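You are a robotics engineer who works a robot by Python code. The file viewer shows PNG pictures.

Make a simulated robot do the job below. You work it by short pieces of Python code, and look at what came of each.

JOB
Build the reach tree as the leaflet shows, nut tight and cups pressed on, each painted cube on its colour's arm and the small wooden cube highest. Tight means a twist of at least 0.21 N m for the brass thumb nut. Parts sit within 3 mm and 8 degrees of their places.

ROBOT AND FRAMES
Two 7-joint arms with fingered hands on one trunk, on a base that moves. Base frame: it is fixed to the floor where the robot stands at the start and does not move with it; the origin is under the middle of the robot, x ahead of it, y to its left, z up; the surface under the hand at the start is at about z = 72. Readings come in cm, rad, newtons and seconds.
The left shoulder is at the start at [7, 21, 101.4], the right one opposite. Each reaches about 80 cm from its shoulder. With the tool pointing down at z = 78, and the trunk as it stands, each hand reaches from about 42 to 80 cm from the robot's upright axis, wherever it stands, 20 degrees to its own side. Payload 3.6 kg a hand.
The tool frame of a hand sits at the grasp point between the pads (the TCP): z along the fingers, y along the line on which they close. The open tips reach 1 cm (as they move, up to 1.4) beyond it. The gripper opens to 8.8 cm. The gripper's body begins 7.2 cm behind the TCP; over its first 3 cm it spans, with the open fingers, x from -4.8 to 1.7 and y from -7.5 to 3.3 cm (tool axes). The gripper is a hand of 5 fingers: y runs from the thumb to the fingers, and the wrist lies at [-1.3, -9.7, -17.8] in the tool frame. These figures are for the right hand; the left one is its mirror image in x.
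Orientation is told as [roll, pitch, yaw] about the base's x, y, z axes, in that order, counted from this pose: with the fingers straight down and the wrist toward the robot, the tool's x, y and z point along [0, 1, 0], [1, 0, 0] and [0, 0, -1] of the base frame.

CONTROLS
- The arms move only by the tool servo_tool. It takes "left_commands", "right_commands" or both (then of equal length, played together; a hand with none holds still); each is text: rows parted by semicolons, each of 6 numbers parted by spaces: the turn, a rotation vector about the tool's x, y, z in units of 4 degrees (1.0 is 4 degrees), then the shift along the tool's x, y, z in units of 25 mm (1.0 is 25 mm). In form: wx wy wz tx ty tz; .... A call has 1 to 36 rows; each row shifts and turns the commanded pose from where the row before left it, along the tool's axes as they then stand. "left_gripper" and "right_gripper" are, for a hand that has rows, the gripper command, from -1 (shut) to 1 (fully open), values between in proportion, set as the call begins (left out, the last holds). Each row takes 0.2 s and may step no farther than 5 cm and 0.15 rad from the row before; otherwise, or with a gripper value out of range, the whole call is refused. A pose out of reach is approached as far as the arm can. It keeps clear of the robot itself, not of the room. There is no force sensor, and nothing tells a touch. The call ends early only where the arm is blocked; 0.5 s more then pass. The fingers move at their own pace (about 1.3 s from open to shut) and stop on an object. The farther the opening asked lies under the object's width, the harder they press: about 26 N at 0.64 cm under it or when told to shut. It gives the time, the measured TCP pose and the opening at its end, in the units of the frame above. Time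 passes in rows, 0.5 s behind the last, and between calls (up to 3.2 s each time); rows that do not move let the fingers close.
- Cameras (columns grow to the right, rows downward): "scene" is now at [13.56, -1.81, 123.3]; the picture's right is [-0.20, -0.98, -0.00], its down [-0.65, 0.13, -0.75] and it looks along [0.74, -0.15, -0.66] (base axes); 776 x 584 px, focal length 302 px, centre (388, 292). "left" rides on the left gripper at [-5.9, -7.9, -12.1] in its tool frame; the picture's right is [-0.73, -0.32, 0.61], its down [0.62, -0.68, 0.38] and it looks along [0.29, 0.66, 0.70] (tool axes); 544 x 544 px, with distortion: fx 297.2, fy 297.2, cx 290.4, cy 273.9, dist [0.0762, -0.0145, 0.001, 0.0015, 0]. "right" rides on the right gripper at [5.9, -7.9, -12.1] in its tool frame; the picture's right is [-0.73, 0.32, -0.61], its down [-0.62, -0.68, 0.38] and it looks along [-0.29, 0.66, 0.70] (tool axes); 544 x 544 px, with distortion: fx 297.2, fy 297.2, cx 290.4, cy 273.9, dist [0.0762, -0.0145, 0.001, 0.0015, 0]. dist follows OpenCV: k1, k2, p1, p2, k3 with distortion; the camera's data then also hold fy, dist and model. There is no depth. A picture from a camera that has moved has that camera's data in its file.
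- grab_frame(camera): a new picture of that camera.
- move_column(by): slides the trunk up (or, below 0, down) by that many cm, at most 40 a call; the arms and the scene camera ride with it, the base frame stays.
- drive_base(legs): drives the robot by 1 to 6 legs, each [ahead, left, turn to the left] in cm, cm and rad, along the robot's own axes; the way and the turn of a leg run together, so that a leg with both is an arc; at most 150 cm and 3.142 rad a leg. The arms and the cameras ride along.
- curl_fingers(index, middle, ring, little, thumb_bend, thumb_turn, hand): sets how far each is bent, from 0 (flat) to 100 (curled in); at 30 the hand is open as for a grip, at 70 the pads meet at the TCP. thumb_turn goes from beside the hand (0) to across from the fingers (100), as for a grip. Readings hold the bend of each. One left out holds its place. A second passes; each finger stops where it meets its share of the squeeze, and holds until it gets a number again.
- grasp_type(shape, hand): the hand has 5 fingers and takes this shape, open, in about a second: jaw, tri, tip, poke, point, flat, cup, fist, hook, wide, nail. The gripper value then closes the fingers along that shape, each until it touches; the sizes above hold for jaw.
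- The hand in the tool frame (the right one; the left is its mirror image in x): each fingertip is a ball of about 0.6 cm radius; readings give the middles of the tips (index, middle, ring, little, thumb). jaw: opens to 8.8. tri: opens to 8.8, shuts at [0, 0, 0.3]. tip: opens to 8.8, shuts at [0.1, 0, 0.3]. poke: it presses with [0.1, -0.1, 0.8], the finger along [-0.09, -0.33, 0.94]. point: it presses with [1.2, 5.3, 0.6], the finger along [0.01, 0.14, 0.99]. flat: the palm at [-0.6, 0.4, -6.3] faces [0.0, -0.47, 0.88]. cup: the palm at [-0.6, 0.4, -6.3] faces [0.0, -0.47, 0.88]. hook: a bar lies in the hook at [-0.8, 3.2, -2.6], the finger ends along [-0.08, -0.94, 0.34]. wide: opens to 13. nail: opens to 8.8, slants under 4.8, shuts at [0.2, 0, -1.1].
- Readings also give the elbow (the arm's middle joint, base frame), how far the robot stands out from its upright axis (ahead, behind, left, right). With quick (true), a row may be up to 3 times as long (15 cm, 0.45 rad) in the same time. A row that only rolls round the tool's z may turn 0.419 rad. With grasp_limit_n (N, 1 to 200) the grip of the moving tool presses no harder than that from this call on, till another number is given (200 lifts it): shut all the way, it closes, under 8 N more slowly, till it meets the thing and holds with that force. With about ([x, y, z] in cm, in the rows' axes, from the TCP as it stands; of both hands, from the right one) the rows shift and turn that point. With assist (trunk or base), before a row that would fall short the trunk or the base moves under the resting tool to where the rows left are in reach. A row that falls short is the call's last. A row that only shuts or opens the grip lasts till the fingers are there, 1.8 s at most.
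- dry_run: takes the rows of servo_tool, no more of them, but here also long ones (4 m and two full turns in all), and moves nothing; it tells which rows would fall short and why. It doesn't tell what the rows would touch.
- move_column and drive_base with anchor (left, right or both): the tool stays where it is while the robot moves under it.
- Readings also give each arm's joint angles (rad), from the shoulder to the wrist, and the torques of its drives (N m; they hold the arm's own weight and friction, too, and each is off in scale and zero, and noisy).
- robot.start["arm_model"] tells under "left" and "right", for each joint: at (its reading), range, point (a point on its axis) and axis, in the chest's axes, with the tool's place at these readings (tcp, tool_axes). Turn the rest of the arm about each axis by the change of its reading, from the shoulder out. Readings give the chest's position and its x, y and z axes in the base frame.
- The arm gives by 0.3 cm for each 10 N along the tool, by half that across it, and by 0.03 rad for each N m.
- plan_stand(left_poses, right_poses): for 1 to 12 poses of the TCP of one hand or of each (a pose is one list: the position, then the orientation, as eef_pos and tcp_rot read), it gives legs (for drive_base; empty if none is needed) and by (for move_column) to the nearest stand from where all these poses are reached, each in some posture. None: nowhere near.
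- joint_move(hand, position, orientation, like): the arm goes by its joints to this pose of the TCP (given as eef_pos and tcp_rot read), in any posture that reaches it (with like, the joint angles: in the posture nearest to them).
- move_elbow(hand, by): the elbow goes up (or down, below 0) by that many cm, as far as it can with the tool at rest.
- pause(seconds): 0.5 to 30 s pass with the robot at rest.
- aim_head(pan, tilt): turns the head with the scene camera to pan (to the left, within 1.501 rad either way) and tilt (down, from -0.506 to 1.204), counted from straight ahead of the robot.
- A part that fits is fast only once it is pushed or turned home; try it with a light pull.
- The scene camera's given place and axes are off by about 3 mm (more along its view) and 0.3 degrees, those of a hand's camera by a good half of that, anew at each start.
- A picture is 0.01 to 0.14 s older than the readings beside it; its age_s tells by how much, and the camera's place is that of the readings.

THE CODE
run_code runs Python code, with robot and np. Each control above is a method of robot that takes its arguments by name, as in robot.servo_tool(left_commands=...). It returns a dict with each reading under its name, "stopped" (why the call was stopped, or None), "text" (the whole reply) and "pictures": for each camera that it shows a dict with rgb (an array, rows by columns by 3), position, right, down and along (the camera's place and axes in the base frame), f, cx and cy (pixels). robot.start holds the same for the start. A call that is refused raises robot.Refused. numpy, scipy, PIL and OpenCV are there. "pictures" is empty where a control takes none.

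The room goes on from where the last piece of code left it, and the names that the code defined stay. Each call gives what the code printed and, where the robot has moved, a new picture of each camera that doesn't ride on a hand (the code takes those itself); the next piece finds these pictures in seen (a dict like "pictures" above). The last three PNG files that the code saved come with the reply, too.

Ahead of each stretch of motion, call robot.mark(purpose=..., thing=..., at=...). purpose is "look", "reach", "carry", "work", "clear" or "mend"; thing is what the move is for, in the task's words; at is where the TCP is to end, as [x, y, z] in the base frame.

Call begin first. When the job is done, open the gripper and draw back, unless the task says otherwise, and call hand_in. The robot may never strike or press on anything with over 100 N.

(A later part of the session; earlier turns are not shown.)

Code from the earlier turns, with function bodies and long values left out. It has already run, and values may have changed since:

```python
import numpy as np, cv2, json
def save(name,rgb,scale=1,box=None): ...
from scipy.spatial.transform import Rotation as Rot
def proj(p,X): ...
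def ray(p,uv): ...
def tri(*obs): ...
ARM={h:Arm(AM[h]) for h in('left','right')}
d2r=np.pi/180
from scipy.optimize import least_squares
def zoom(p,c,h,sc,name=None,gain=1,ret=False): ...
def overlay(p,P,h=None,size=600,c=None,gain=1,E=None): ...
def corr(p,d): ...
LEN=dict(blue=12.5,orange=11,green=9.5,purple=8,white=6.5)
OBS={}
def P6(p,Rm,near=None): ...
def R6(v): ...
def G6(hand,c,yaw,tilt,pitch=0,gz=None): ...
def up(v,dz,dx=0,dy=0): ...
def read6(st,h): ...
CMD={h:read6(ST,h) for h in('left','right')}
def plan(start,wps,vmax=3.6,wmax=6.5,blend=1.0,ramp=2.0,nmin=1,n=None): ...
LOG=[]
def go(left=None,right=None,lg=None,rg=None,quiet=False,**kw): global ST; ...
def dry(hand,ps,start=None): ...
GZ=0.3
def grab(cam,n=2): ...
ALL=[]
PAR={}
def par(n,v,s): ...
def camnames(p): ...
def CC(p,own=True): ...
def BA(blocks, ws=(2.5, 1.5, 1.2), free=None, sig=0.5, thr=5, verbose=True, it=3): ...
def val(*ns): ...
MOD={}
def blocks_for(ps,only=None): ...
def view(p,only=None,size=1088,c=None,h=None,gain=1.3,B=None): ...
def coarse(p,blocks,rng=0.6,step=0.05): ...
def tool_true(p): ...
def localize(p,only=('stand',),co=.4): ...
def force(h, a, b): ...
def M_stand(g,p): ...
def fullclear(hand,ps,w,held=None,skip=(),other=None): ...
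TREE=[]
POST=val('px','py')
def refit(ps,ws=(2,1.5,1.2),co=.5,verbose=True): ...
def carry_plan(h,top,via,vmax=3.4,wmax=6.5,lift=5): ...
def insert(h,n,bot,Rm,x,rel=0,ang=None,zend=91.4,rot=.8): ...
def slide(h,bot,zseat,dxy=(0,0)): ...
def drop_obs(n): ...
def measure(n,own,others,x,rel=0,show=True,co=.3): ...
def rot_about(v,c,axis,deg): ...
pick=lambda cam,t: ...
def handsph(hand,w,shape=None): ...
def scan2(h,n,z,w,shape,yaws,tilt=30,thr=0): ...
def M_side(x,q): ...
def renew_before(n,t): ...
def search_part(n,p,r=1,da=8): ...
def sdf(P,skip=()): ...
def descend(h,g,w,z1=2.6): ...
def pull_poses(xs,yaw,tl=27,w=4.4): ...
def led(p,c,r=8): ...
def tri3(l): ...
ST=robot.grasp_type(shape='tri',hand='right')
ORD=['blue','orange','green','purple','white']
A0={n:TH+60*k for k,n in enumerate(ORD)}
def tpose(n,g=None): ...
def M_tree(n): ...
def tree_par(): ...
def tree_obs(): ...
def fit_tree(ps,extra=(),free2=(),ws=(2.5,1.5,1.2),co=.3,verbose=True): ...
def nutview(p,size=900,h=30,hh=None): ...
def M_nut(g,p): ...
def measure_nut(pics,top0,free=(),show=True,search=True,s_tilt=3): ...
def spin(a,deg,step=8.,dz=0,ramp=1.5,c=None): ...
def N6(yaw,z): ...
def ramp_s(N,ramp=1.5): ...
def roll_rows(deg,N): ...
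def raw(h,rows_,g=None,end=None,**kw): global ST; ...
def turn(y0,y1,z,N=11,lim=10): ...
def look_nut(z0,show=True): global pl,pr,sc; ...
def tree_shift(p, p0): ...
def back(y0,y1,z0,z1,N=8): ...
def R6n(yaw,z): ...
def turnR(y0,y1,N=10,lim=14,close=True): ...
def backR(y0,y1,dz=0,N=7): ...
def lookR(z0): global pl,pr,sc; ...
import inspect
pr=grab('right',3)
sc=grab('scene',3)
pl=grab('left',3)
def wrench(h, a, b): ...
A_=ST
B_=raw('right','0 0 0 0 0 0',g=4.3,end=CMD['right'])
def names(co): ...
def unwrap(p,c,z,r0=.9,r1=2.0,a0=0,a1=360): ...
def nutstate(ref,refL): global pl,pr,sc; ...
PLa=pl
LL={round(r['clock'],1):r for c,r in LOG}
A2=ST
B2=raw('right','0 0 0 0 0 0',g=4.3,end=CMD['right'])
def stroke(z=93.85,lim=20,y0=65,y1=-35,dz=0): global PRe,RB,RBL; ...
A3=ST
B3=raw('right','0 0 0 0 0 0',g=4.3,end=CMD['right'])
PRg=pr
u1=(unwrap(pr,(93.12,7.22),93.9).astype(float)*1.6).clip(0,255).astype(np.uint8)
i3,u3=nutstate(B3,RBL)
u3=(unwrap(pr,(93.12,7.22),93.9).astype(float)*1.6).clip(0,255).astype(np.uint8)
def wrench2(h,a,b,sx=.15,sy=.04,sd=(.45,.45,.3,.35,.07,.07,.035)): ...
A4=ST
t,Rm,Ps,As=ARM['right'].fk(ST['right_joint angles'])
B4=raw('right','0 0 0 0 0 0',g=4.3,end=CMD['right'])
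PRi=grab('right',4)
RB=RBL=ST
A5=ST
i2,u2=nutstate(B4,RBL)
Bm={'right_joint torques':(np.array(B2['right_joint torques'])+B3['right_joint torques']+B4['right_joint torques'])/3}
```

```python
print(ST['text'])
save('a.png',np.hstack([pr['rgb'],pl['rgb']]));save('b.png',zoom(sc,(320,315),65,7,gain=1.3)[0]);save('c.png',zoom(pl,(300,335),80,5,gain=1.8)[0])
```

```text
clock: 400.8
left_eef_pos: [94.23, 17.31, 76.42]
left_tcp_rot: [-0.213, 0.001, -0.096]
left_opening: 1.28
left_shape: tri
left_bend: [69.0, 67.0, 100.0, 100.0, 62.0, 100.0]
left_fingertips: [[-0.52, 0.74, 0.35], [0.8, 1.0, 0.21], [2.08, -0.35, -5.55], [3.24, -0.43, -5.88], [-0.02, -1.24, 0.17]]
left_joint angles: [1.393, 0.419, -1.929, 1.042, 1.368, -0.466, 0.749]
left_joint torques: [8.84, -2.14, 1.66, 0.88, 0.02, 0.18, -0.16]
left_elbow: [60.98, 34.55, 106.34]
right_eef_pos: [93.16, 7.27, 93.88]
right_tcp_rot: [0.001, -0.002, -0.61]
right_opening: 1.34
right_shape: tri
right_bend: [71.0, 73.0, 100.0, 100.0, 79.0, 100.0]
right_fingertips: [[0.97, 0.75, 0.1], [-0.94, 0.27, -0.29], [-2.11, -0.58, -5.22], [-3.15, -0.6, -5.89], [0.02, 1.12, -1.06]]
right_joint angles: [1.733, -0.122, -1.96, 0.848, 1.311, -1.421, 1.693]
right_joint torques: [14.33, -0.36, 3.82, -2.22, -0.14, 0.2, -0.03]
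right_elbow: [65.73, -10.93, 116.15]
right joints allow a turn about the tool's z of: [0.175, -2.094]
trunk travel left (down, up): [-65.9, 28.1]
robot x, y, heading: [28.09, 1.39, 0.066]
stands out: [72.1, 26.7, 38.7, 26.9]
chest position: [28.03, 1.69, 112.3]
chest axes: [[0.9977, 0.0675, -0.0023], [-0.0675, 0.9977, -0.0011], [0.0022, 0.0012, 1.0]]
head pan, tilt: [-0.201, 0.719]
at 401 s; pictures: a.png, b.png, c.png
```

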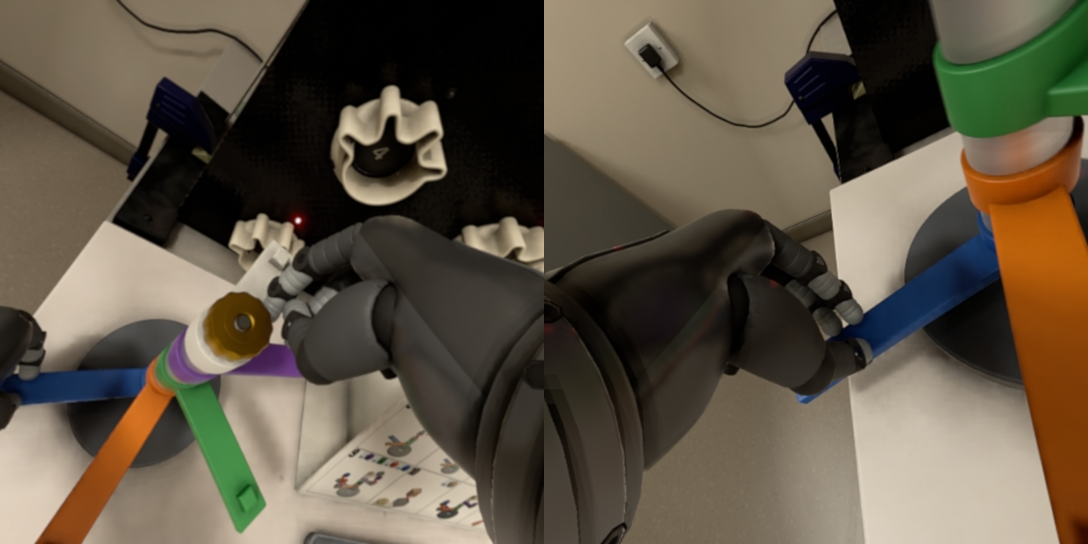

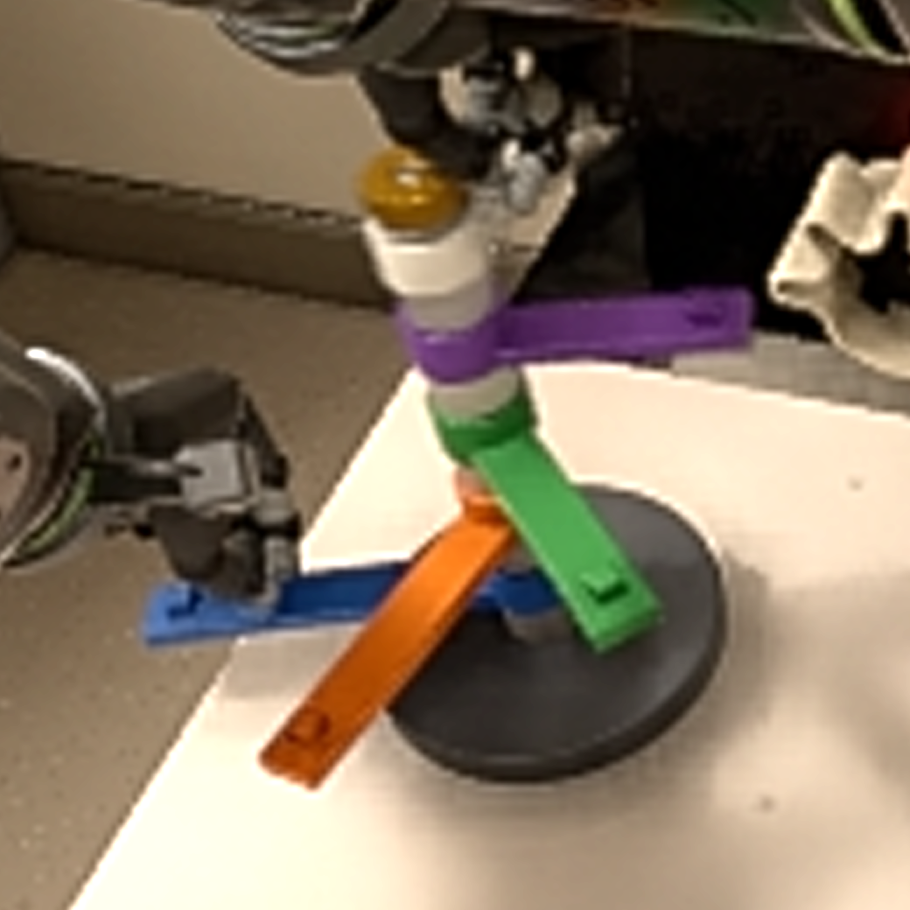

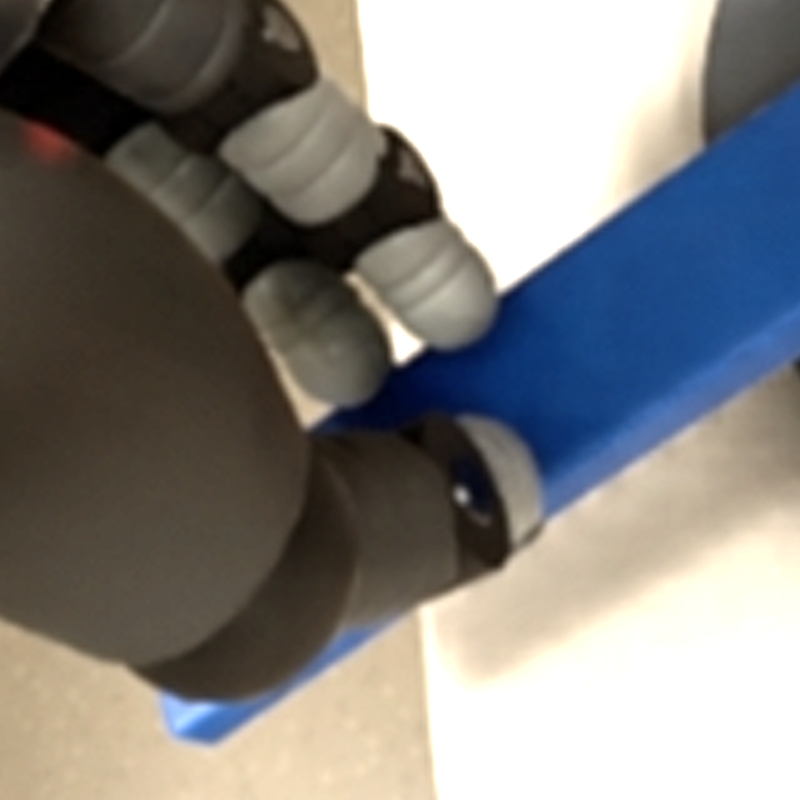

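```python
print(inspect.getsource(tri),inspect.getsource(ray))
def tri_(obs):
    Aa=np.zeros((3,3));b=np.zeros(3)
    for p,u in obs:
        q=corr(p,val(*camnames(p)[0])) if 0 else CC(p);d=ray(q,u);d=np.asarray(d).ravel()[-3:];d/=np.linalg.norm(d);Mx=np.eye(3)-np.outer(d,d);Aa+=Mx;b+=Mx@q['position']
    return np.linalg.solve(Aa,b)
for k in camnames(pr)[1]:PAR[k][0]=0
nt=tri_([(pr,(243.5,322.5)),(sc,(313.6,275))]);print('nut top',nt,'lean',np.degrees(np.arctan2(np.linalg.norm(nt[:2]-POST[:2]),22)))
v=read6(ST,'right');print('tips',(v[:3]+np.array(ST['right_fingertips'])@R6(v).T).round(2))
v=read6(ST,'left');print('ltips',(v[:3]+np.array(ST['left_fingertips'])@R6(v).T).round(2))
```

```text
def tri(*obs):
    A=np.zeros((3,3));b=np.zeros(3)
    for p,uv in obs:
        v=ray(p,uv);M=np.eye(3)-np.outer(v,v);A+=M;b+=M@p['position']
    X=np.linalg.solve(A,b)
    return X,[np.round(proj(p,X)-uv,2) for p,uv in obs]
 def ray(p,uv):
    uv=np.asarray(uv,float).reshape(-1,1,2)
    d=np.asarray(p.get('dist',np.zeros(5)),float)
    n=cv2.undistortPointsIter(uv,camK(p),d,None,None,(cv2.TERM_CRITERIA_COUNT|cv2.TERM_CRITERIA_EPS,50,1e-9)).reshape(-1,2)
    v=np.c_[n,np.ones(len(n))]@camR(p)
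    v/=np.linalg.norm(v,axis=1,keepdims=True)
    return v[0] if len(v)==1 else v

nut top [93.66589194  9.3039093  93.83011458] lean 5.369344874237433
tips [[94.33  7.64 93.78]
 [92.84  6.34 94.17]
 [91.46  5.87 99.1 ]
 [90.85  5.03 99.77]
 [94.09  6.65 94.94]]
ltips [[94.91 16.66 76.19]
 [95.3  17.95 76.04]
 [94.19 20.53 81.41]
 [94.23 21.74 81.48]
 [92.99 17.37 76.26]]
at 401 s; pictures: none, as the robot has not moved
```

```python
tR=up(CMD['right'],0,-.65,-2.75);tL=up(CMD['left'],1.7)
robot.mark(purpose='mend',thing='reach tree (set it upright)',at=tR[:3].tolist())
pR=plan(CMD['right'],[tR],n=11,ramp=1.5);pL=plan(CMD['left'],[tL],n=11,ramp=1.5)
print(dry('right',pR))
go(left=pL,right=pR)
pr=grab('right',3);pl=grab('left',3);sc=grab('scene',3)
save('a.png',np.hstack([pr['rgb'],pl['rgb']]));save('b.png',zoom(sc,(320,315),65,7,gain=1.3)[0])
print(force('left',RBL,ST),ST['left_fingertips'],ST['right_fingertips'])
```

```text
every row is in reach
TEXT ["left joints allow a turn about the tool's z of: [0.0, -1.222]", "right joints allow a turn about the tool's z of: [0.349, -2.269]"]
left at [ 94.09  17.12  77.71 -12.15   0.    -5.84] err [-0.03 -0.01  0.13 -0.15  0.    0.01] open 0.0 
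   q [1.424, 0.442, -1.923, 1.094, 1.347, -0.494, 0.778] elbow [60.62, 35.46, 106.82]
right at [ 92.58   4.44  93.74  -0.06  -0.06 -34.84] err [ 0.04 -0.06 -0.02 -0.06 -0.06  0.16] open 0.0 
   q [1.794, -0.017, -2.009, 1.03, 1.34, -1.401, 1.759] elbow [65.8, -13.62, 117.87]
stopped None t 404.0 chest [28.27, 1.59, 112.07]
[-2.   0.8 -0.4] [[-0.45, -0.52, -0.05], [0.83, -0.51, -0.18], [2.11, -0.33, -5.49], [3.18, -0.47, -5.87], [0.1, 1.01, -0.43]] [[0.37, -0.7, -0.18], [-0.94, -1.14, -0.36], [-2.12, -0.44, -5.53], [-3.13, -0.52, -5.86], [0.03, 2.24, -0.98]]
at 404 s; pictures: scene, a.png, b.png
```

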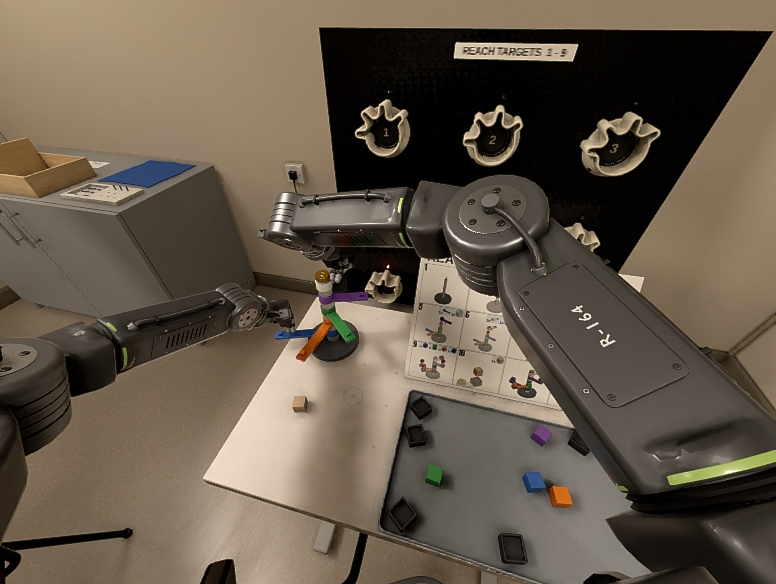

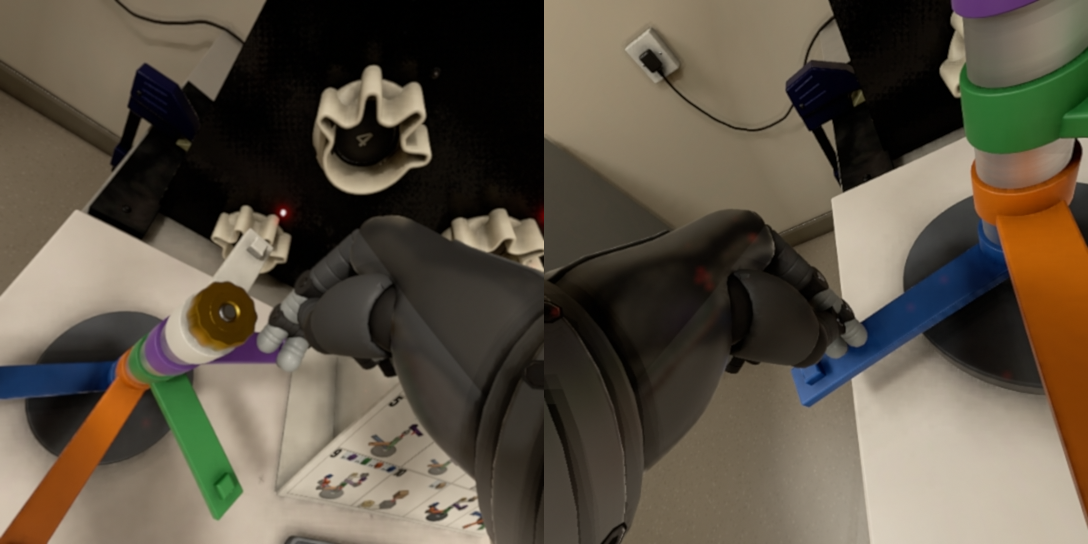

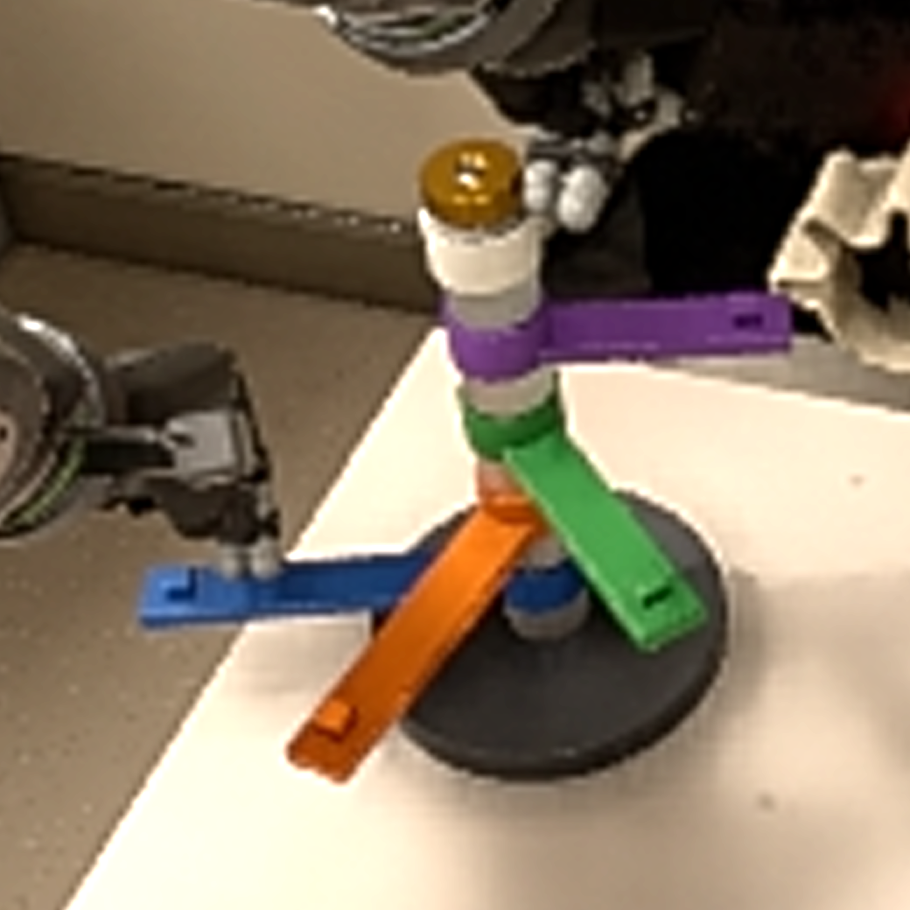

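```python
print(val('px','py'),[ (n,val(*[n+k for k in 'XYZAPQ']).round(2)) for n in ORD])
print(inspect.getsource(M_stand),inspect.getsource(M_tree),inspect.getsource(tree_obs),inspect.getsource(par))
print({k:np.round(PAR[k],3).tolist() for k in PAR if not k[0] in 'ck' and not k[-1].isdigit() and len(k)<8})
```

```text
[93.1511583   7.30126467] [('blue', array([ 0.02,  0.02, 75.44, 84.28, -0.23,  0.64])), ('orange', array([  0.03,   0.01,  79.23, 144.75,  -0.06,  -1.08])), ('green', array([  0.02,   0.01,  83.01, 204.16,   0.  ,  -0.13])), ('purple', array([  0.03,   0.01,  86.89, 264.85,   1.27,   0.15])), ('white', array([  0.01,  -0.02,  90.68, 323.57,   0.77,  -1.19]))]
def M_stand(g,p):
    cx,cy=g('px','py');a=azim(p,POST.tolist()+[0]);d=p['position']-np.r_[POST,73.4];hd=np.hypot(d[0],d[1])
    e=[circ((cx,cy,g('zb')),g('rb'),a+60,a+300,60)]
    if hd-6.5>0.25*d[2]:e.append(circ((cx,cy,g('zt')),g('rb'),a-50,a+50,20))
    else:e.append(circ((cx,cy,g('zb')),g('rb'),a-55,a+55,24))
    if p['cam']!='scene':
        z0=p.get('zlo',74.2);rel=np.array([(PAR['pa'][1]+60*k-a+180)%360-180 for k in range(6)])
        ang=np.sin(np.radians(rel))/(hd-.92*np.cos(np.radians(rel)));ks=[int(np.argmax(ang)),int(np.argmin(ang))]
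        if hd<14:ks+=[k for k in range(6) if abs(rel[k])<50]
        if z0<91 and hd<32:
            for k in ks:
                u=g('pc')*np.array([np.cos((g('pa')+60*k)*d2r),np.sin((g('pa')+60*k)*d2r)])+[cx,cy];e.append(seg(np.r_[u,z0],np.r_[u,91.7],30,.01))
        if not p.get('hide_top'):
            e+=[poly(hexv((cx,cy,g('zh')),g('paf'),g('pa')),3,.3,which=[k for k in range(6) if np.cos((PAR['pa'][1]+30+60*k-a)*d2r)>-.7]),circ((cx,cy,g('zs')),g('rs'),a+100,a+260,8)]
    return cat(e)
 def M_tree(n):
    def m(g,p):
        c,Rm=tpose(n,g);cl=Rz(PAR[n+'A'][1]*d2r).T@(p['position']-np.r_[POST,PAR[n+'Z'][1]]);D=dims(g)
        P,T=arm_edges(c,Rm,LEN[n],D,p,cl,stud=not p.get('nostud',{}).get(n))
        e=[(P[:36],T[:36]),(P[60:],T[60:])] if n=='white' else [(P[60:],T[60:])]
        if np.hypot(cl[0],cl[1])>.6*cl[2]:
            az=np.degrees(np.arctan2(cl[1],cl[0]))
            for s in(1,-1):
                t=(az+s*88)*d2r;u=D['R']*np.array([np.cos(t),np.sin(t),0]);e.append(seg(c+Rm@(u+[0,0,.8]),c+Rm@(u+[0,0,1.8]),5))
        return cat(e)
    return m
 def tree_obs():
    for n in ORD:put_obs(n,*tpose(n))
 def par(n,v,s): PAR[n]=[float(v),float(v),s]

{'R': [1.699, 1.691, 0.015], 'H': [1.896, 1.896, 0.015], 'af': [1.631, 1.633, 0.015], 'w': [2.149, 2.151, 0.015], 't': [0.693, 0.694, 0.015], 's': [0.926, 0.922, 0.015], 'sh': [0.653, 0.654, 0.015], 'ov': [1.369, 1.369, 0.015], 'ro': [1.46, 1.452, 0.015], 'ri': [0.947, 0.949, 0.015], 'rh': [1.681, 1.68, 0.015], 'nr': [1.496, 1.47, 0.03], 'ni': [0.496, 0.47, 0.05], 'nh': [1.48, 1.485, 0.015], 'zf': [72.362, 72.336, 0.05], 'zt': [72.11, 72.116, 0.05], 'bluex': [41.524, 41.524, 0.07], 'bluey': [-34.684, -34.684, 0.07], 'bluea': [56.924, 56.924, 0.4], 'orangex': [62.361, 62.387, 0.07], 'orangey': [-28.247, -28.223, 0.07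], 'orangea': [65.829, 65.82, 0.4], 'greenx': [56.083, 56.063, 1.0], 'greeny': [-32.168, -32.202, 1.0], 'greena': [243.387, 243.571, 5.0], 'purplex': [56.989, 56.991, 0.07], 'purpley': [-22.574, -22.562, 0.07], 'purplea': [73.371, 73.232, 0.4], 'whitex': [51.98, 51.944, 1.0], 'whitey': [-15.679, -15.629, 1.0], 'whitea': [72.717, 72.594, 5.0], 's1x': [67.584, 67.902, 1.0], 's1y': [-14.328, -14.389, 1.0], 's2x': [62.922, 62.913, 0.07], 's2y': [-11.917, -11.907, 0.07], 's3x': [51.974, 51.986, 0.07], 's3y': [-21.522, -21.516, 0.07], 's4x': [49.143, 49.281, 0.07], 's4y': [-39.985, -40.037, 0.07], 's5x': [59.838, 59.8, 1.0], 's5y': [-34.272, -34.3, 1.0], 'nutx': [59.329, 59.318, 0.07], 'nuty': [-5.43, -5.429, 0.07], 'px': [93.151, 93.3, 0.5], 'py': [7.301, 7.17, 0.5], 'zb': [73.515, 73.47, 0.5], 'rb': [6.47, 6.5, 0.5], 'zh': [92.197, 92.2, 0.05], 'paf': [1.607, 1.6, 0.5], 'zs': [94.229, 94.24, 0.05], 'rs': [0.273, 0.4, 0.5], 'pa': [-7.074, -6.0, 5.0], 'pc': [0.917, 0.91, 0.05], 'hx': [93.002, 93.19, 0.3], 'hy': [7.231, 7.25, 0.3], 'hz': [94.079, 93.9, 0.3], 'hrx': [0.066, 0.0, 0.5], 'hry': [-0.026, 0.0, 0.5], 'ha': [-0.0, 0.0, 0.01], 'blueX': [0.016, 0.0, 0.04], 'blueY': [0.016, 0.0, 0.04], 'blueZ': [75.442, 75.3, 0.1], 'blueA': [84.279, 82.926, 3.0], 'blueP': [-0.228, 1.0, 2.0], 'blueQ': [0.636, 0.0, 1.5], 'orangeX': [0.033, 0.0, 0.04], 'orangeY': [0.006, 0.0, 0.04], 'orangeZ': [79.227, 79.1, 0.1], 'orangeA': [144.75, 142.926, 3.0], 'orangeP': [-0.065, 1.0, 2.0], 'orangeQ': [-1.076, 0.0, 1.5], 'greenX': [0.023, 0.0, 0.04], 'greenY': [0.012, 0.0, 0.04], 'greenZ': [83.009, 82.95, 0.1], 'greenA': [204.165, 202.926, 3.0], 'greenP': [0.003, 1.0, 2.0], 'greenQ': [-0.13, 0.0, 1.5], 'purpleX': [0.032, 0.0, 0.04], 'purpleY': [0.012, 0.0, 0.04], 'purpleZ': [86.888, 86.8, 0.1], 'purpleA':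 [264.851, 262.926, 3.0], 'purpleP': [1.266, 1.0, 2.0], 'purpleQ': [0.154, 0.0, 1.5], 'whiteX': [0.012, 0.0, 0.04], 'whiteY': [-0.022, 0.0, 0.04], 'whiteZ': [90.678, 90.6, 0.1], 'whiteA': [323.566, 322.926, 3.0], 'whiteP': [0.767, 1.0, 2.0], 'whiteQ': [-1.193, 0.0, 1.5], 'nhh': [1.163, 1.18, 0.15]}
at 404 s; pictures: none, as the robot has not moved
```

```python
print(MOD.keys(),TREE)
def fit_all(ps,anch=('k_wood','c1','c2','c3','c4','c5','k_green','k_blue','k_orange','k_purple'),verbose=True):
    for p in ps:
        p['zlo']=99;p['hide_top']=True
        for k in camnames(p)[1]:PAR[k][0]=0
        bl=blocks_for([p],['stand']+TREE if p['cam']!='scene' else anch);print(p['cam'],coarse(p,bl,.6));ow=camnames(p)[1]
        BA(bl,ws=(2.5,2),free=lambda k:k in ow,verbose=False)
    ow=sum((camnames(p)[1] for p in ps),[]);tn=[n+k for n in ORD for k in 'XYZAPQ']+['px','py']
    BA(blocks_for(ps,['stand']+TREE+list(anch)),ws=(3,2,1.5,1.2),free=lambda k:k in ow or k in tn,verbose=verbose);tree_obs()
    print('post',val('px','py').round(2))
    for n in ORD:c,Rm=tpose(n);print(n,val(*[n+k for k in 'XYZAPQ']).round(2),'stud top',(c+Rm@[LEN[n],0,1.35]).round(2),'se',np.round([BA.se.get(n+k,0) for k in 'ZAP'],2))
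    for p in ps:print(p['cam'],val(*camnames(p)[1]).round(2))
fit_all([pr,pl,sc])
save('a.png',np.hstack([view(pr,size=700,c=(160,380),h=165),view(pl,size=700,c=(390,260),h=160)]));save('b.png',view(sc,size=900,c=(330,330),h=90))
```

```text
dict_keys(['s1', 's2', 's3', 's4', 'nut', 'c1', 'c2', 'c3', 'c4', 'c5', 'k_green', 'k_blue', 'k_orange', 'k_wood', 'stand', 'k_purple', 's5', 'Tblue', 'Torange', 'Tgreen', 'Tpurple', 'Twhite']) ['Tblue', 'Torange', 'Tgreen', 'Tpurple', 'Twhite']
right (np.float64(0.2), np.float64(0.2))
left (np.float64(0.15), np.float64(0.1))
scene (np.float64(0.05), np.float64(-0.05))
BA n 852 sd 0.241
post [93.39  7.4 ]
blue [ 0.01 -0.   75.4  84.67  0.71  0.32] stud top [94.57 19.86 76.59] se [0.07 0.49 0.67]
orange [  0.01   0.01  79.22 148.39  -0.54  -1.14] stud top [84.03 13.14 80.68] se [0.04 0.1  0.32]
green [  0.03  -0.01  83.02 206.71   0.15   0.88] stud top [84.93  3.14 84.35] se [0.03 0.15 0.3 ]
purple [  0.01  -0.    86.85 267.51   0.68   0.65] stud top [93.04 -0.61 88.1 ] se [0.05 0.31 0.53]
white [ -0.01  -0.    90.66 323.6    1.1    0.25] stud top [98.63  3.52 91.89] se [0.04 0.2  0.24]
right [ 0.06 -0.    0.03 -0.03 -0.04 -0.01]
left [-0.04  0.02  0.15  0.01  0.04  0.03]
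scene [ 0.02 -0.01  0.06  0.01 -0.04 -0.01]
at 404 s; pictures: a.png, b.png
```

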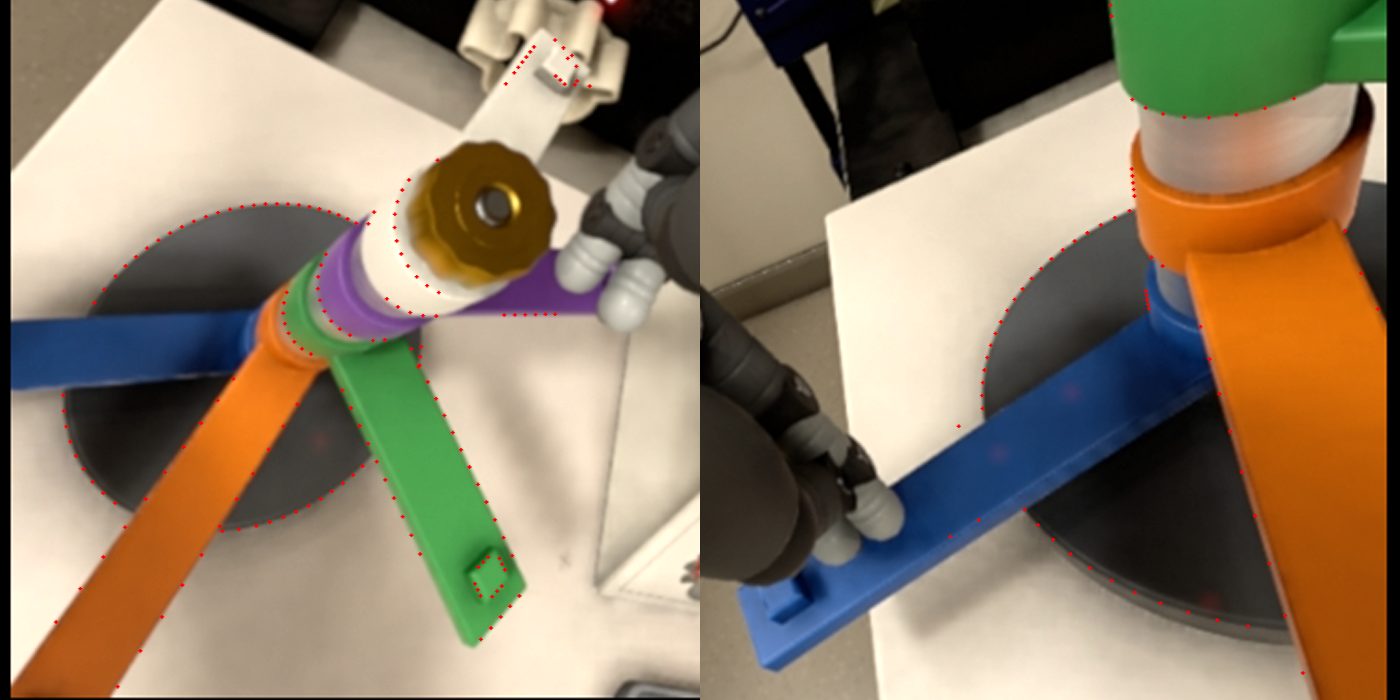

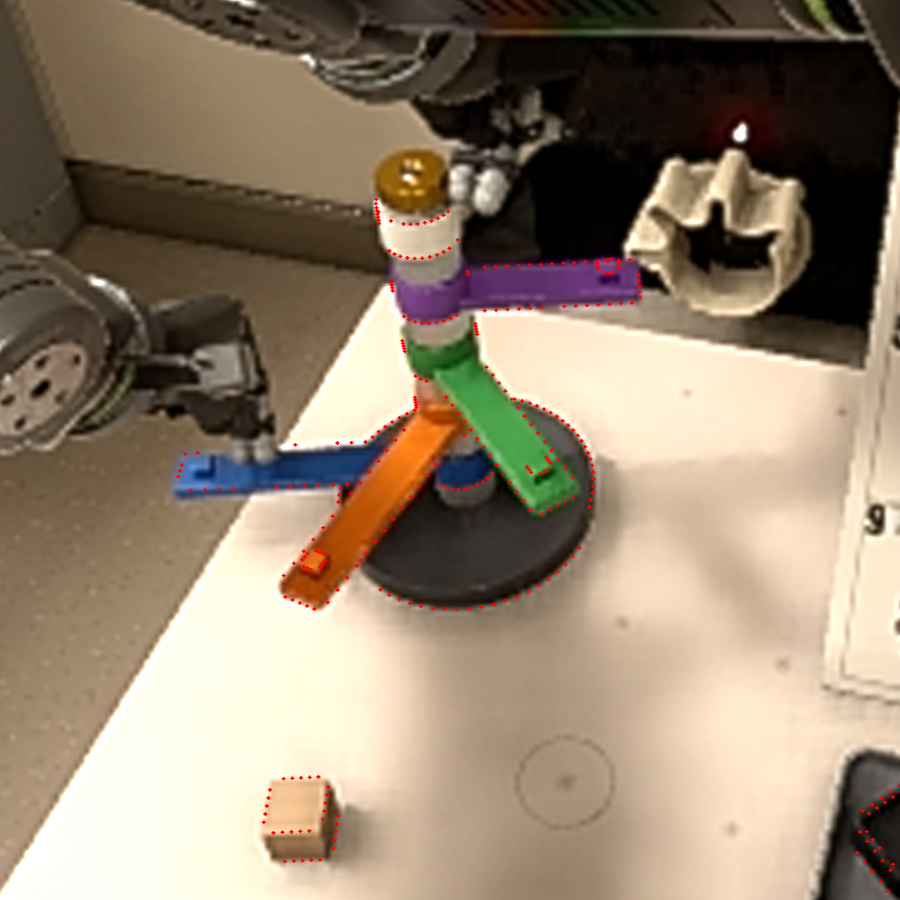

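```python
for i,n in enumerate(ORD):
    PAR[n+'A'][0]=PAR[n+'A'][1]=87.5+60*i;PAR[n+'A'][2]=1.5;A0[n]=87.5+60*i;PAR[n+'P'][0]=PAR[n+'P'][1]=.4;PAR[n+'P'][2]=1.;PAR[n+'Q'][0]=0;PAR[n+'Q'][2]=1.
PAR['px'][1],PAR['py'][1]=val('px','py');POST[:2]=val('px','py')
ocy=OBS.get('stand');print({k:v for k,v in OBS.items() if k in('stand','post','stub','t_nut','t_s1')})
```

```text
{'post': ('c', array([93.3 ,  7.17]), 0.92, 73.5, 92.15), 'stub': ('c', array([93.3 ,  7.17]), 0.4, 92.1, 93.9), 't_s1': ('c', array([93.1950119 ,  7.25656936]), 1.45, 73.46, 75.26), 't_nut': ('c', array([93.19,  7.24]), 1.55, 92.6, 94.22)}
at 404 s; pictures: none, as the robot has not moved
```

```python
def move_post():
    for k,o in list(OBS.items()):
        if o[0]=='c' and np.linalg.norm(np.asarray(o[1])-POST[:2])<.8:OBS[k]=(o[0],np.array(POST[:2]))+tuple(o[2:])
move_post();tree_obs()
for p in(pr,pl,sc):p['obs']=dict(OBS)
fit_all([pr,pl,sc]);POST[:2]=val('px','py');move_post()
PRk=pr
def phase(p,c0,z=93.95):
    # fit centre and lobe phase from the top's outline
    q=CC(p);im=p['rgb'].astype(float)
    best=None
    def model(x):
        A_=np.arange(0,360,3)*d2r;r_=1.5-x[3]*np.abs(np.sin(6*(A_-x[2]*d2r)))
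        return np.c_[x[0]+r_*np.cos(A_),x[1]+r_*np.sin(A_),np.full(len(A_),z)]
    return model
ims=[]
for p,c_ in((PRg,None),(PRi,None),(PRk,None)):
    p['zlo']=99;p['hide_top']=True
    # centre from the stub's tip
    ims.append(p)
save('a.png',np.hstack([view(pr,size=700,c=(160,380),h=165),view(pl,size=700,c=(390,260),h=160)]))
T_=[]
for p,uv in((PRg,(275-55+(770-495)/4.5,325-55+277/4.5)),(PRi,(275-55+267/4.5,325-55+290/4.5)),(PRk,(227.5,312.5))):
    q=CC(p);d=ray(q,uv);c_=q['position']+d*(93.97-q['position'][2])/d[2]
    s=np.arange(-8,8,.04);X_,Y_=np.meshgrid(s[100:300]*.9,-s[100:300]*.9)
    s=np.linspace(-2.2,7,460);t_=np.linspace(-5.5,2.2,385);X_,Y_=np.meshgrid(np.linspace(-2.2,2.2,440),np.linspace(2.2,-2.2,440))
    u=proj(q,np.c_[c_[0]+X_.ravel(),c_[1]+Y_.ravel(),np.full(X_.size,93.97)]).reshape(440,440,2).astype(np.float32)
    im=(cv2.remap(p['rgb'],u[...,0],u[...,1],cv2.INTER_CUBIC).astype(float)*1.5).clip(0,255).astype(np.uint8).copy()
    for a in range(0,360,30):cv2.line(im,(int(220+160*np.cos(a*d2r)),int(220-160*np.sin(a*d2r))),(int(220+185*np.cos(a*d2r)),int(220-185*np.sin(a*d2r))),(0,90,255),1)
    T_.append(im);print(c_)
save('b.png',np.hstack(T_))
```

```text
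right (np.float64(0.1), np.float64(-0.1))
left (np.float64(-0.15), np.float64(0.05))
scene (np.float64(0.05), np.float64(-0.05))
BA n 944 sd 0.249
post [93.4   7.42]
blue [ 0.01  0.02 75.47 88.14 -0.22  0.48] stud top [93.82 19.92 76.87] se [0.05 0.24 0.41]
orange [  0.02  -0.01  79.23 148.38  -0.3   -0.68] stud top [84.05 13.16 80.64] se [0.04 0.1  0.28]
green [  0.03  -0.    83.04 206.83   0.31   0.93] stud top [84.94  3.14 84.34] se [0.03 0.14 0.27]
purple [  0.02  -0.01  86.8  267.53   0.53   0.19] stud top [93.07 -0.6  88.07] se [0.03 0.28 0.36]
white [ -0.02   0.01  90.64 325.79   0.62   0.4 ] stud top [98.76  3.75 91.92] se [0.04 0.16 0.26]
right [ 0.05 -0.01  0.02 -0.03 -0.05 -0.02]
left [-0.05  0.01  0.15  0.01  0.05 -0.02]
scene [ 0.02 -0.01  0.07  0.02 -0.04  0.01]
[93.15654002  7.1559438  93.97      ]
[92.97724718  7.47372282 93.97      ]
[93.39761272  7.42627004 93.97      ]
at 404 s; pictures: a.png, b.png
```

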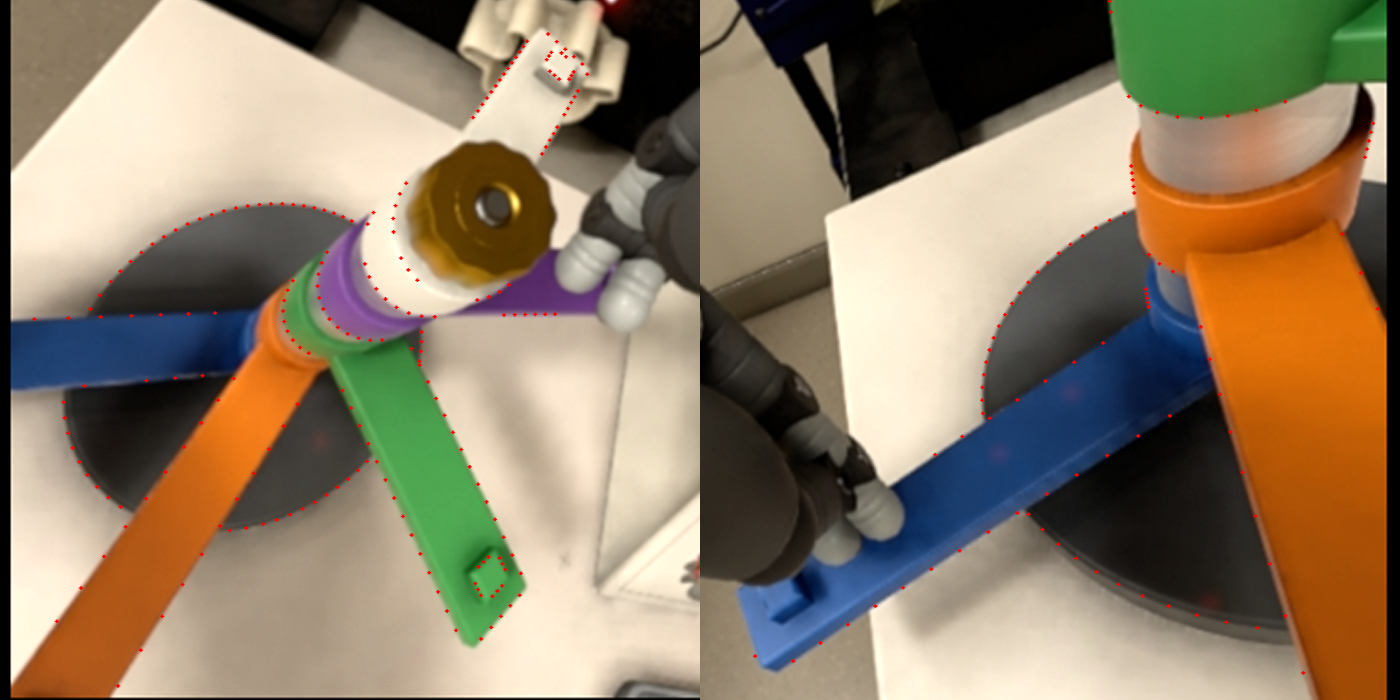

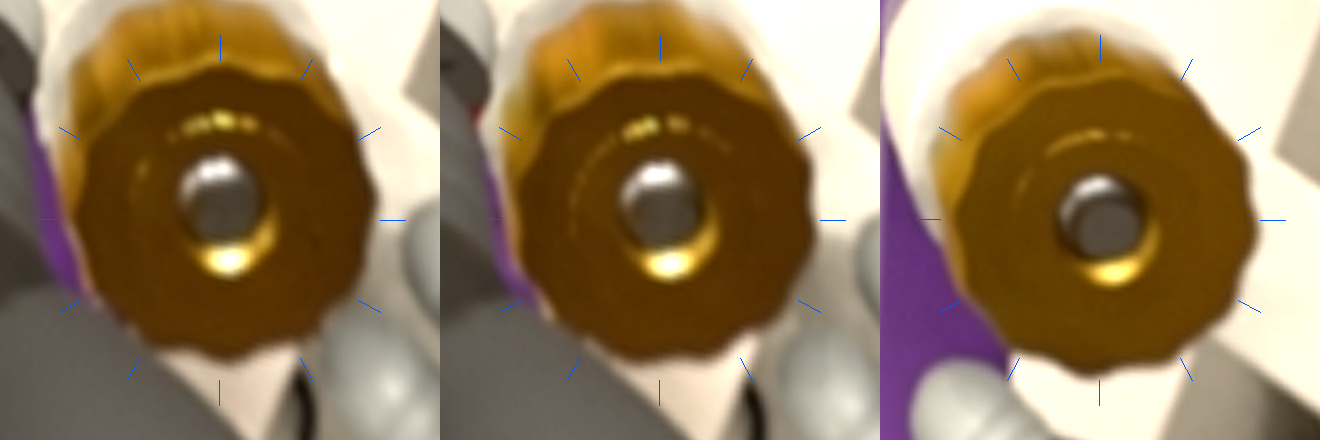

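```python
L_=[p for p in ALL if p['cam']=='right' and 'cmd' in p and p['st']['clock']>364 and p['cmd']['right'][5]<-30]
print([(p['id'],p['st']['clock'],p['st']['right_opening']) for p in L_])
byid={p['id']:p for p in L_}
def rebound(pa,pb):
    ga=cv2.cvtColor(pa['rgb'],cv2.COLOR_RGB2GRAY);gb=cv2.cvtColor(pb['rgb'],cv2.COLOR_RGB2GRAY)
    m=np.zeros_like(ga);m[:205,:]=255;m[205:262,60:215]=255;m[430:,285:440]=255
    pts=cv2.goodFeaturesToTrack(ga,300,.01,6,mask=m).reshape(-1,2)
    p2,st_,_=cv2.calcOpticalFlowPyrLK(ga,gb,pts,None,winSize=(15,15),maxLevel=2);p3,_,_=cv2.calcOpticalFlowPyrLK(gb,ga,p2,None,winSize=(15,15),maxLevel=2)
    ok=(st_.ravel()==1)&(np.linalg.norm(p3-pts,axis=1)<.15);pts=pts[ok];p2=p2[ok]
    d=ray(pa,pts);c=pa['position']
    # depth: nearest of the table plane and the panel's plane
    tt=np.where(d[:,2]<0,(72.5-c[2])/d[:,2],1e3);tp=np.where(d[:,0]>0,(PANX-c[0])/d[:,0],1e3);dep=np.minimum(np.minimum(tt,tp),70)
    X_=c+d*dep[:,None]
    def f(y):
        q=dict(pa);Rm=Rot.from_rotvec(y[3:]*d2r).as_matrix();tcp=pa['cmd']['right'][:3]
        q['position']=tcp+y[:3]+Rm@(c-tcp)
        for k in('right','down','along'):q[k]=Rm@pa[k]
        return (proj(q,X_)-p2).ravel()
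    s=least_squares(f,np.zeros(6),loss='cauchy',f_scale=.2);sd=1.48*np.median(np.abs(s.fun));se=np.sqrt(np.diag(np.linalg.inv(s.jac.T@s.jac)))*sd
    return len(pts),s.x.round(2),se.round(2),round(sd,2)
print(OBS['panel']);PANX=110
ids=[p['id'] for p in L_]
for a,b in zip(ids[:-1],ids[1:]):
    if byid[a]['st']['right_opening']<3 and byid[b]['st']['right_opening']>4:print(a,b,byid[a]['st']['clock'],rebound(byid[a],byid[b]))
```

```text
[(227, 364.5, 1.75), (230, 364.5, 1.75), (233, 366.1, 4.3), (248, 372.8, 1.97), (251, 374.6, 4.31), (258, 381.4, 2.09), (262, 388.3, 1.89), (265, 390.1, 4.27), (274, 395.4, 1.74), (277, 397.3, 4.37), (281, 400.8, 1.34), (284, 404.0, 0.0)]
('b', array([104.03425394, -25.2561677 , 105.        ]), array([[ 0.92913257,  0.36974676,  0.        ],
       [-0.36974676,  0.92913257,  0.        ],
       [ 0.        ,  0.        ,  1.        ]]), array([ 4., 36., 35.]))
230 233 364.5 (156, array([ 0.08, -0.02, -0.07, -0.02,  0.14, -0.01]), array([0.01, 0.  , 0.01, 0.02, 0.02, 0.02]), np.float64(0.23))
248 251 372.8 (151, array([-0.03, -0.01,  0.04, -0.17, -0.03, -0.12]), array([0.01, 0.01, 0.01, 0.03, 0.02, 0.02]), np.float64(0.23))
262 265 388.3 (166, array([0.18, 0.16, 0.01, 0.21, 0.22, 0.04]), array([0.02, 0.01, 0.02, 0.04, 0.04, 0.03]), np.float64(0.32))
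274 277 395.4 (183, array([ 0.14,  0.07,  0.06,  0.03, -0.01, -0.39]), array([0.01, 0.01, 0.01, 0.03, 0.02, 0.02]), np.float64(0.24))
at 404 s; pictures: none, as the robot has not moved
```

```python
NUT=np.r_[val('px','py'),93.92]
# where the true tool stands against the commanded pose
for h,p in(('right',pr),('left',pl)):print(h,(P6(*tool_true(p),near=CMD[h][5])-CMD[h]).round(2))
def N6r(yaw,z,off=(-.2,0),cor=(0,0)):
    a=yaw*d2r;tx=np.array([-np.sin(a),np.cos(a)]);ty=np.array([np.cos(a),np.sin(a)])
    return np.r_[NUT[:2]-off[0]*tx-off[1]*ty+cor,z,0,0,yaw]
cB,RB_=tpose('blue');gB=G6('left',(cB+RB_@[9.8,0,0])[:2].tolist()+[75.88-.3*np.cos(12*d2r)],val('blueA')[0]-90,12);print(gB,GZ)
tR=N6r(20,95.2);a=CMD['right']
pR=plan(a,[up(a,1.9,-.1,-.1),up(tR,.6),tR],vmax=1.2,wmax=7,blend=.7,ramp=1.5)
print(len(pR),dry('right',pR),fullclear('right',pR,4.6))
a=CMD['left'];pL=plan(a,[up(gB,2.4),up(gB,2.0)],n=len(pR));print(fullclear('left',pL,4.2))
```

```text
right [ 0.09 -0.13  0.11 -0.08 -0.19  0.28]
left [-0.03 -0.14  0.05 -0.12 -0.    0.16]
[ 93.72779908  17.28865692  75.88       -12.           0.          -1.85593987] 0.3
12 every row is in reach [(0.86, 't_nut', 'nail', 7), (1.46, 'white_hub', 'thumb', 0), (1.95, 'white_bar', 'nail', 0), (1.98, 'stub', 'index', 7), (2.38, 'post', 'thumb', 0)]
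[(1.04, 'blue_bar', 'thumb', 0), (2.17, 'blue_stud', 'index', 11), (4.03, 'base', 'nail', 0), (4.15, 'table', 'nail', 0), (5.14, 'orange_bar', 'thumb', 11)]
at 406 s; pictures: scene
```

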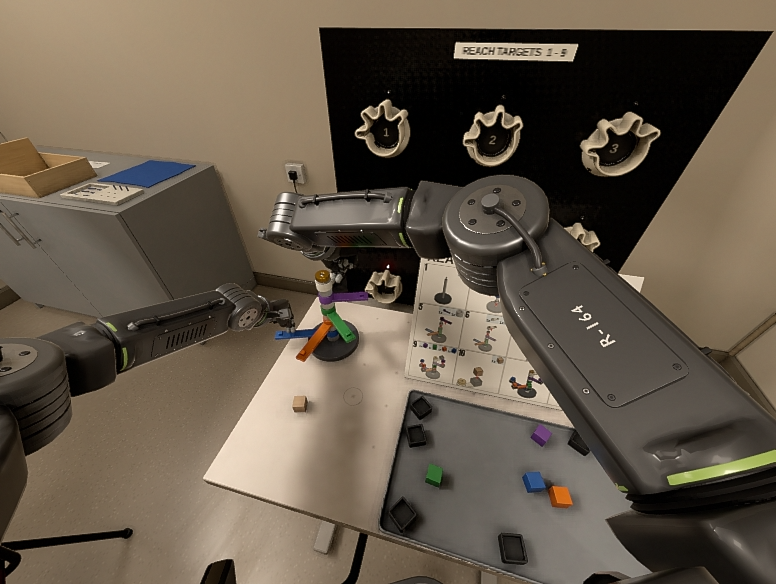

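```python
robot.mark(purpose='reach',thing='brass thumb nut',at=N6r(20,93.75)[:3].tolist())
go(left=pL,right=pR,lg=4.2,rg=4.4)
def nut_tool(p,z=None,show=False):
    # the nut's axis in the tool frame of the right hand, from the stub's dark tip and the tree's fit
    p['zlo']=99;p['hide_top']=True
    bl=blocks_for([p],['stand']+TREE);coarse(p,bl,.3);ow=camnames(p)[1];BA(bl,ws=(2,1.5,1.2),free=lambda k:k in ow,verbose=False)
    t,Rt=tool_true(p);return (Rt.T@(NUT-t)).round(2),P6(t,Rt,CMD['right'][5]).round(2)
pr=grab('right',4);pl=grab('left',3);sc=grab('scene',3)
print(nut_tool(pr));pl['zlo']=99;pl['hide_top']=True;localize(pl,['stand']+TREE)
A_c=np.arange(0,360,10)*d2r;ring=np.c_[NUT[0]+1.5*np.cos(A_c),NUT[1]+1.5*np.sin(A_c),np.full(36,NUT[2])]
save('a.png',np.hstack([overlay(CC(pr),np.r_[ring,[NUT+[0,0,.07]]],size=600,c=(255,345),h=60,gain=1.3),view(pl,size=600,c=(360,300),h=130)]))
print(ST['right_fingertips'],ST['left_fingertips'])
```

```text
TEXT ["left joints allow a turn about the tool's z of: [0.175, -1.396]", "right joints allow a turn about the tool's z of: [1.047, -1.047]"]
left at [ 93.87  17.36  77.98 -11.86  -0.17  -1.6 ] err [ 0.14  0.07  0.1   0.14 -0.17  0.25] open 2.24 
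   q [1.442, 0.459, -1.941, 1.161, 1.19, -0.527, 1.002] elbow [61.1, 35.92, 107.79]
right at [93.41  7.77 95.18 -0.4   0.17 19.88] err [ 0.08  0.17 -0.02 -0.4   0.17 -0.12] open 4.23 
   q [1.787, 0.173, -1.915, 1.176, 1.401, -0.904, 0.866] elbow [66.8, -19.56, 117.73]
stopped None t 409.3 chest [28.12, 1.57, 112.37]
(array([-0.16, -0.08,  1.31]), array([93.43,  7.6 , 95.23, -0.31,  0.2 , 20.03]))
loc n 96 sd 0.25 own [ 0.05 -0.02  0.01  0.02  0.04  0.01] tool [ 93.72  17.17  78.02 -11.87  -0.25  -1.54] cmd [ 93.73  17.29  77.88 -12.     0.    -1.86]
[[0.79, 2.75, 0.35], [-0.68, 2.82, 0.42], [-2.01, -0.62, -4.62], [-3.15, -0.68, -5.14], [-0.03, -2.84, 0.3]] [[-0.43, -0.39, -0.52], [0.69, 2.71, 0.29], [2.15, -0.59, -4.71], [2.99, -0.66, -5.22], [-0.15, 0.51, -0.66]]
at 410 s; pictures: scene, a.png
```

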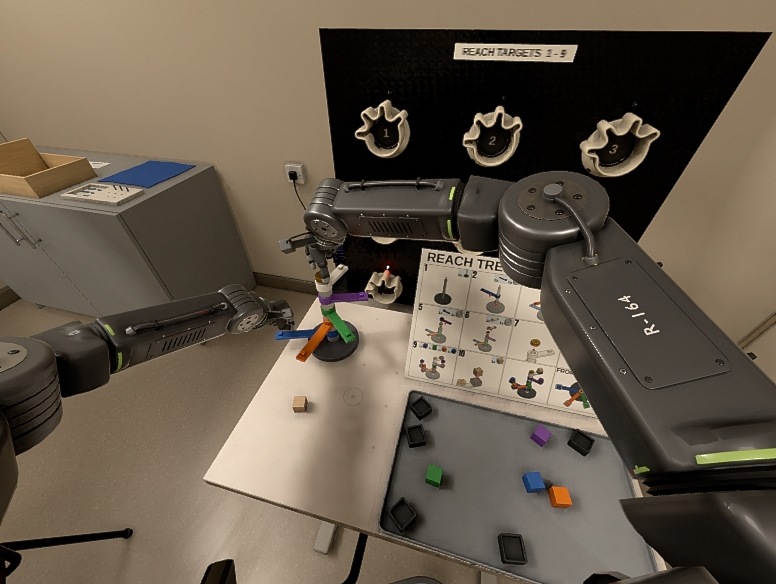

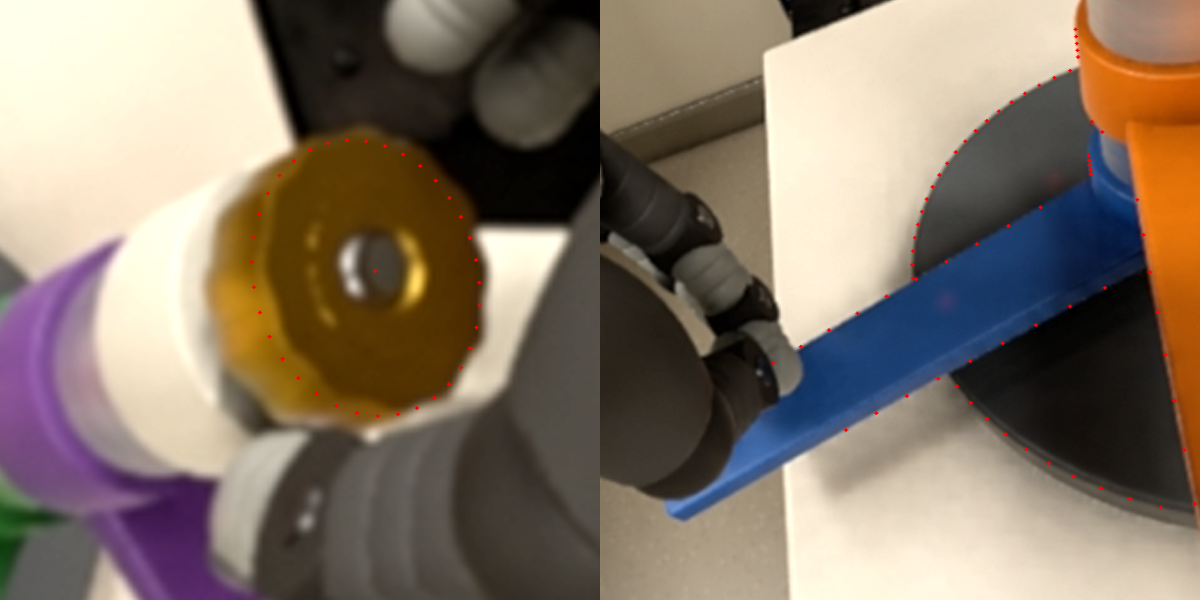

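```python
print(ST['left_bend'],ST['right_bend'])
for c,r in LOG[-3:]:print(r['clock'],r['left_bend'],r['left_fingertips'][0],r['left_fingertips'][4],r['right_bend'],r['right_fingertips'][0],r['right_fingertips'][4])
pl2=grab('left',3)
save('a.png',np.hstack([zoom(pl2,(270,310),70,5,gain=2)[0],zoom(sc,(280,318),25,14,gain=1.8)[0]]));save('b.png',pr['rgb'])
```

```text
[76.0, 51.0, 95.0, 96.0, 83.0, 100.0] [50.0, 50.0, 95.0, 96.0, 50.0, 100.0]
400.8 [69.0, 67.0, 100.0, 100.0, 62.0, 100.0] [-0.52, 0.74, 0.35] [-0.02, -1.24, 0.17] [71.0, 73.0, 100.0, 100.0, 79.0, 100.0] [0.97, 0.75, 0.1] [0.02, 1.12, -1.06]
404.0 [74.0, 75.0, 100.0, 100.0, 80.0, 100.0] [-0.45, -0.52, -0.05] [0.1, 1.01, -0.43] [75.0, 77.0, 100.0, 100.0, 77.0, 100.0] [0.37, -0.7, -0.18] [0.03, 2.24, -0.98]
409.3 [76.0, 51.0, 95.0, 96.0, 83.0, 100.0] [-0.43, -0.39, -0.52] [-0.15, 0.51, -0.66] [50.0, 50.0, 95.0, 96.0, 50.0, 100.0] [0.79, 2.75, 0.35] [-0.03, -2.84, 0.3]
at 412 s; pictures: a.png, b.png
```

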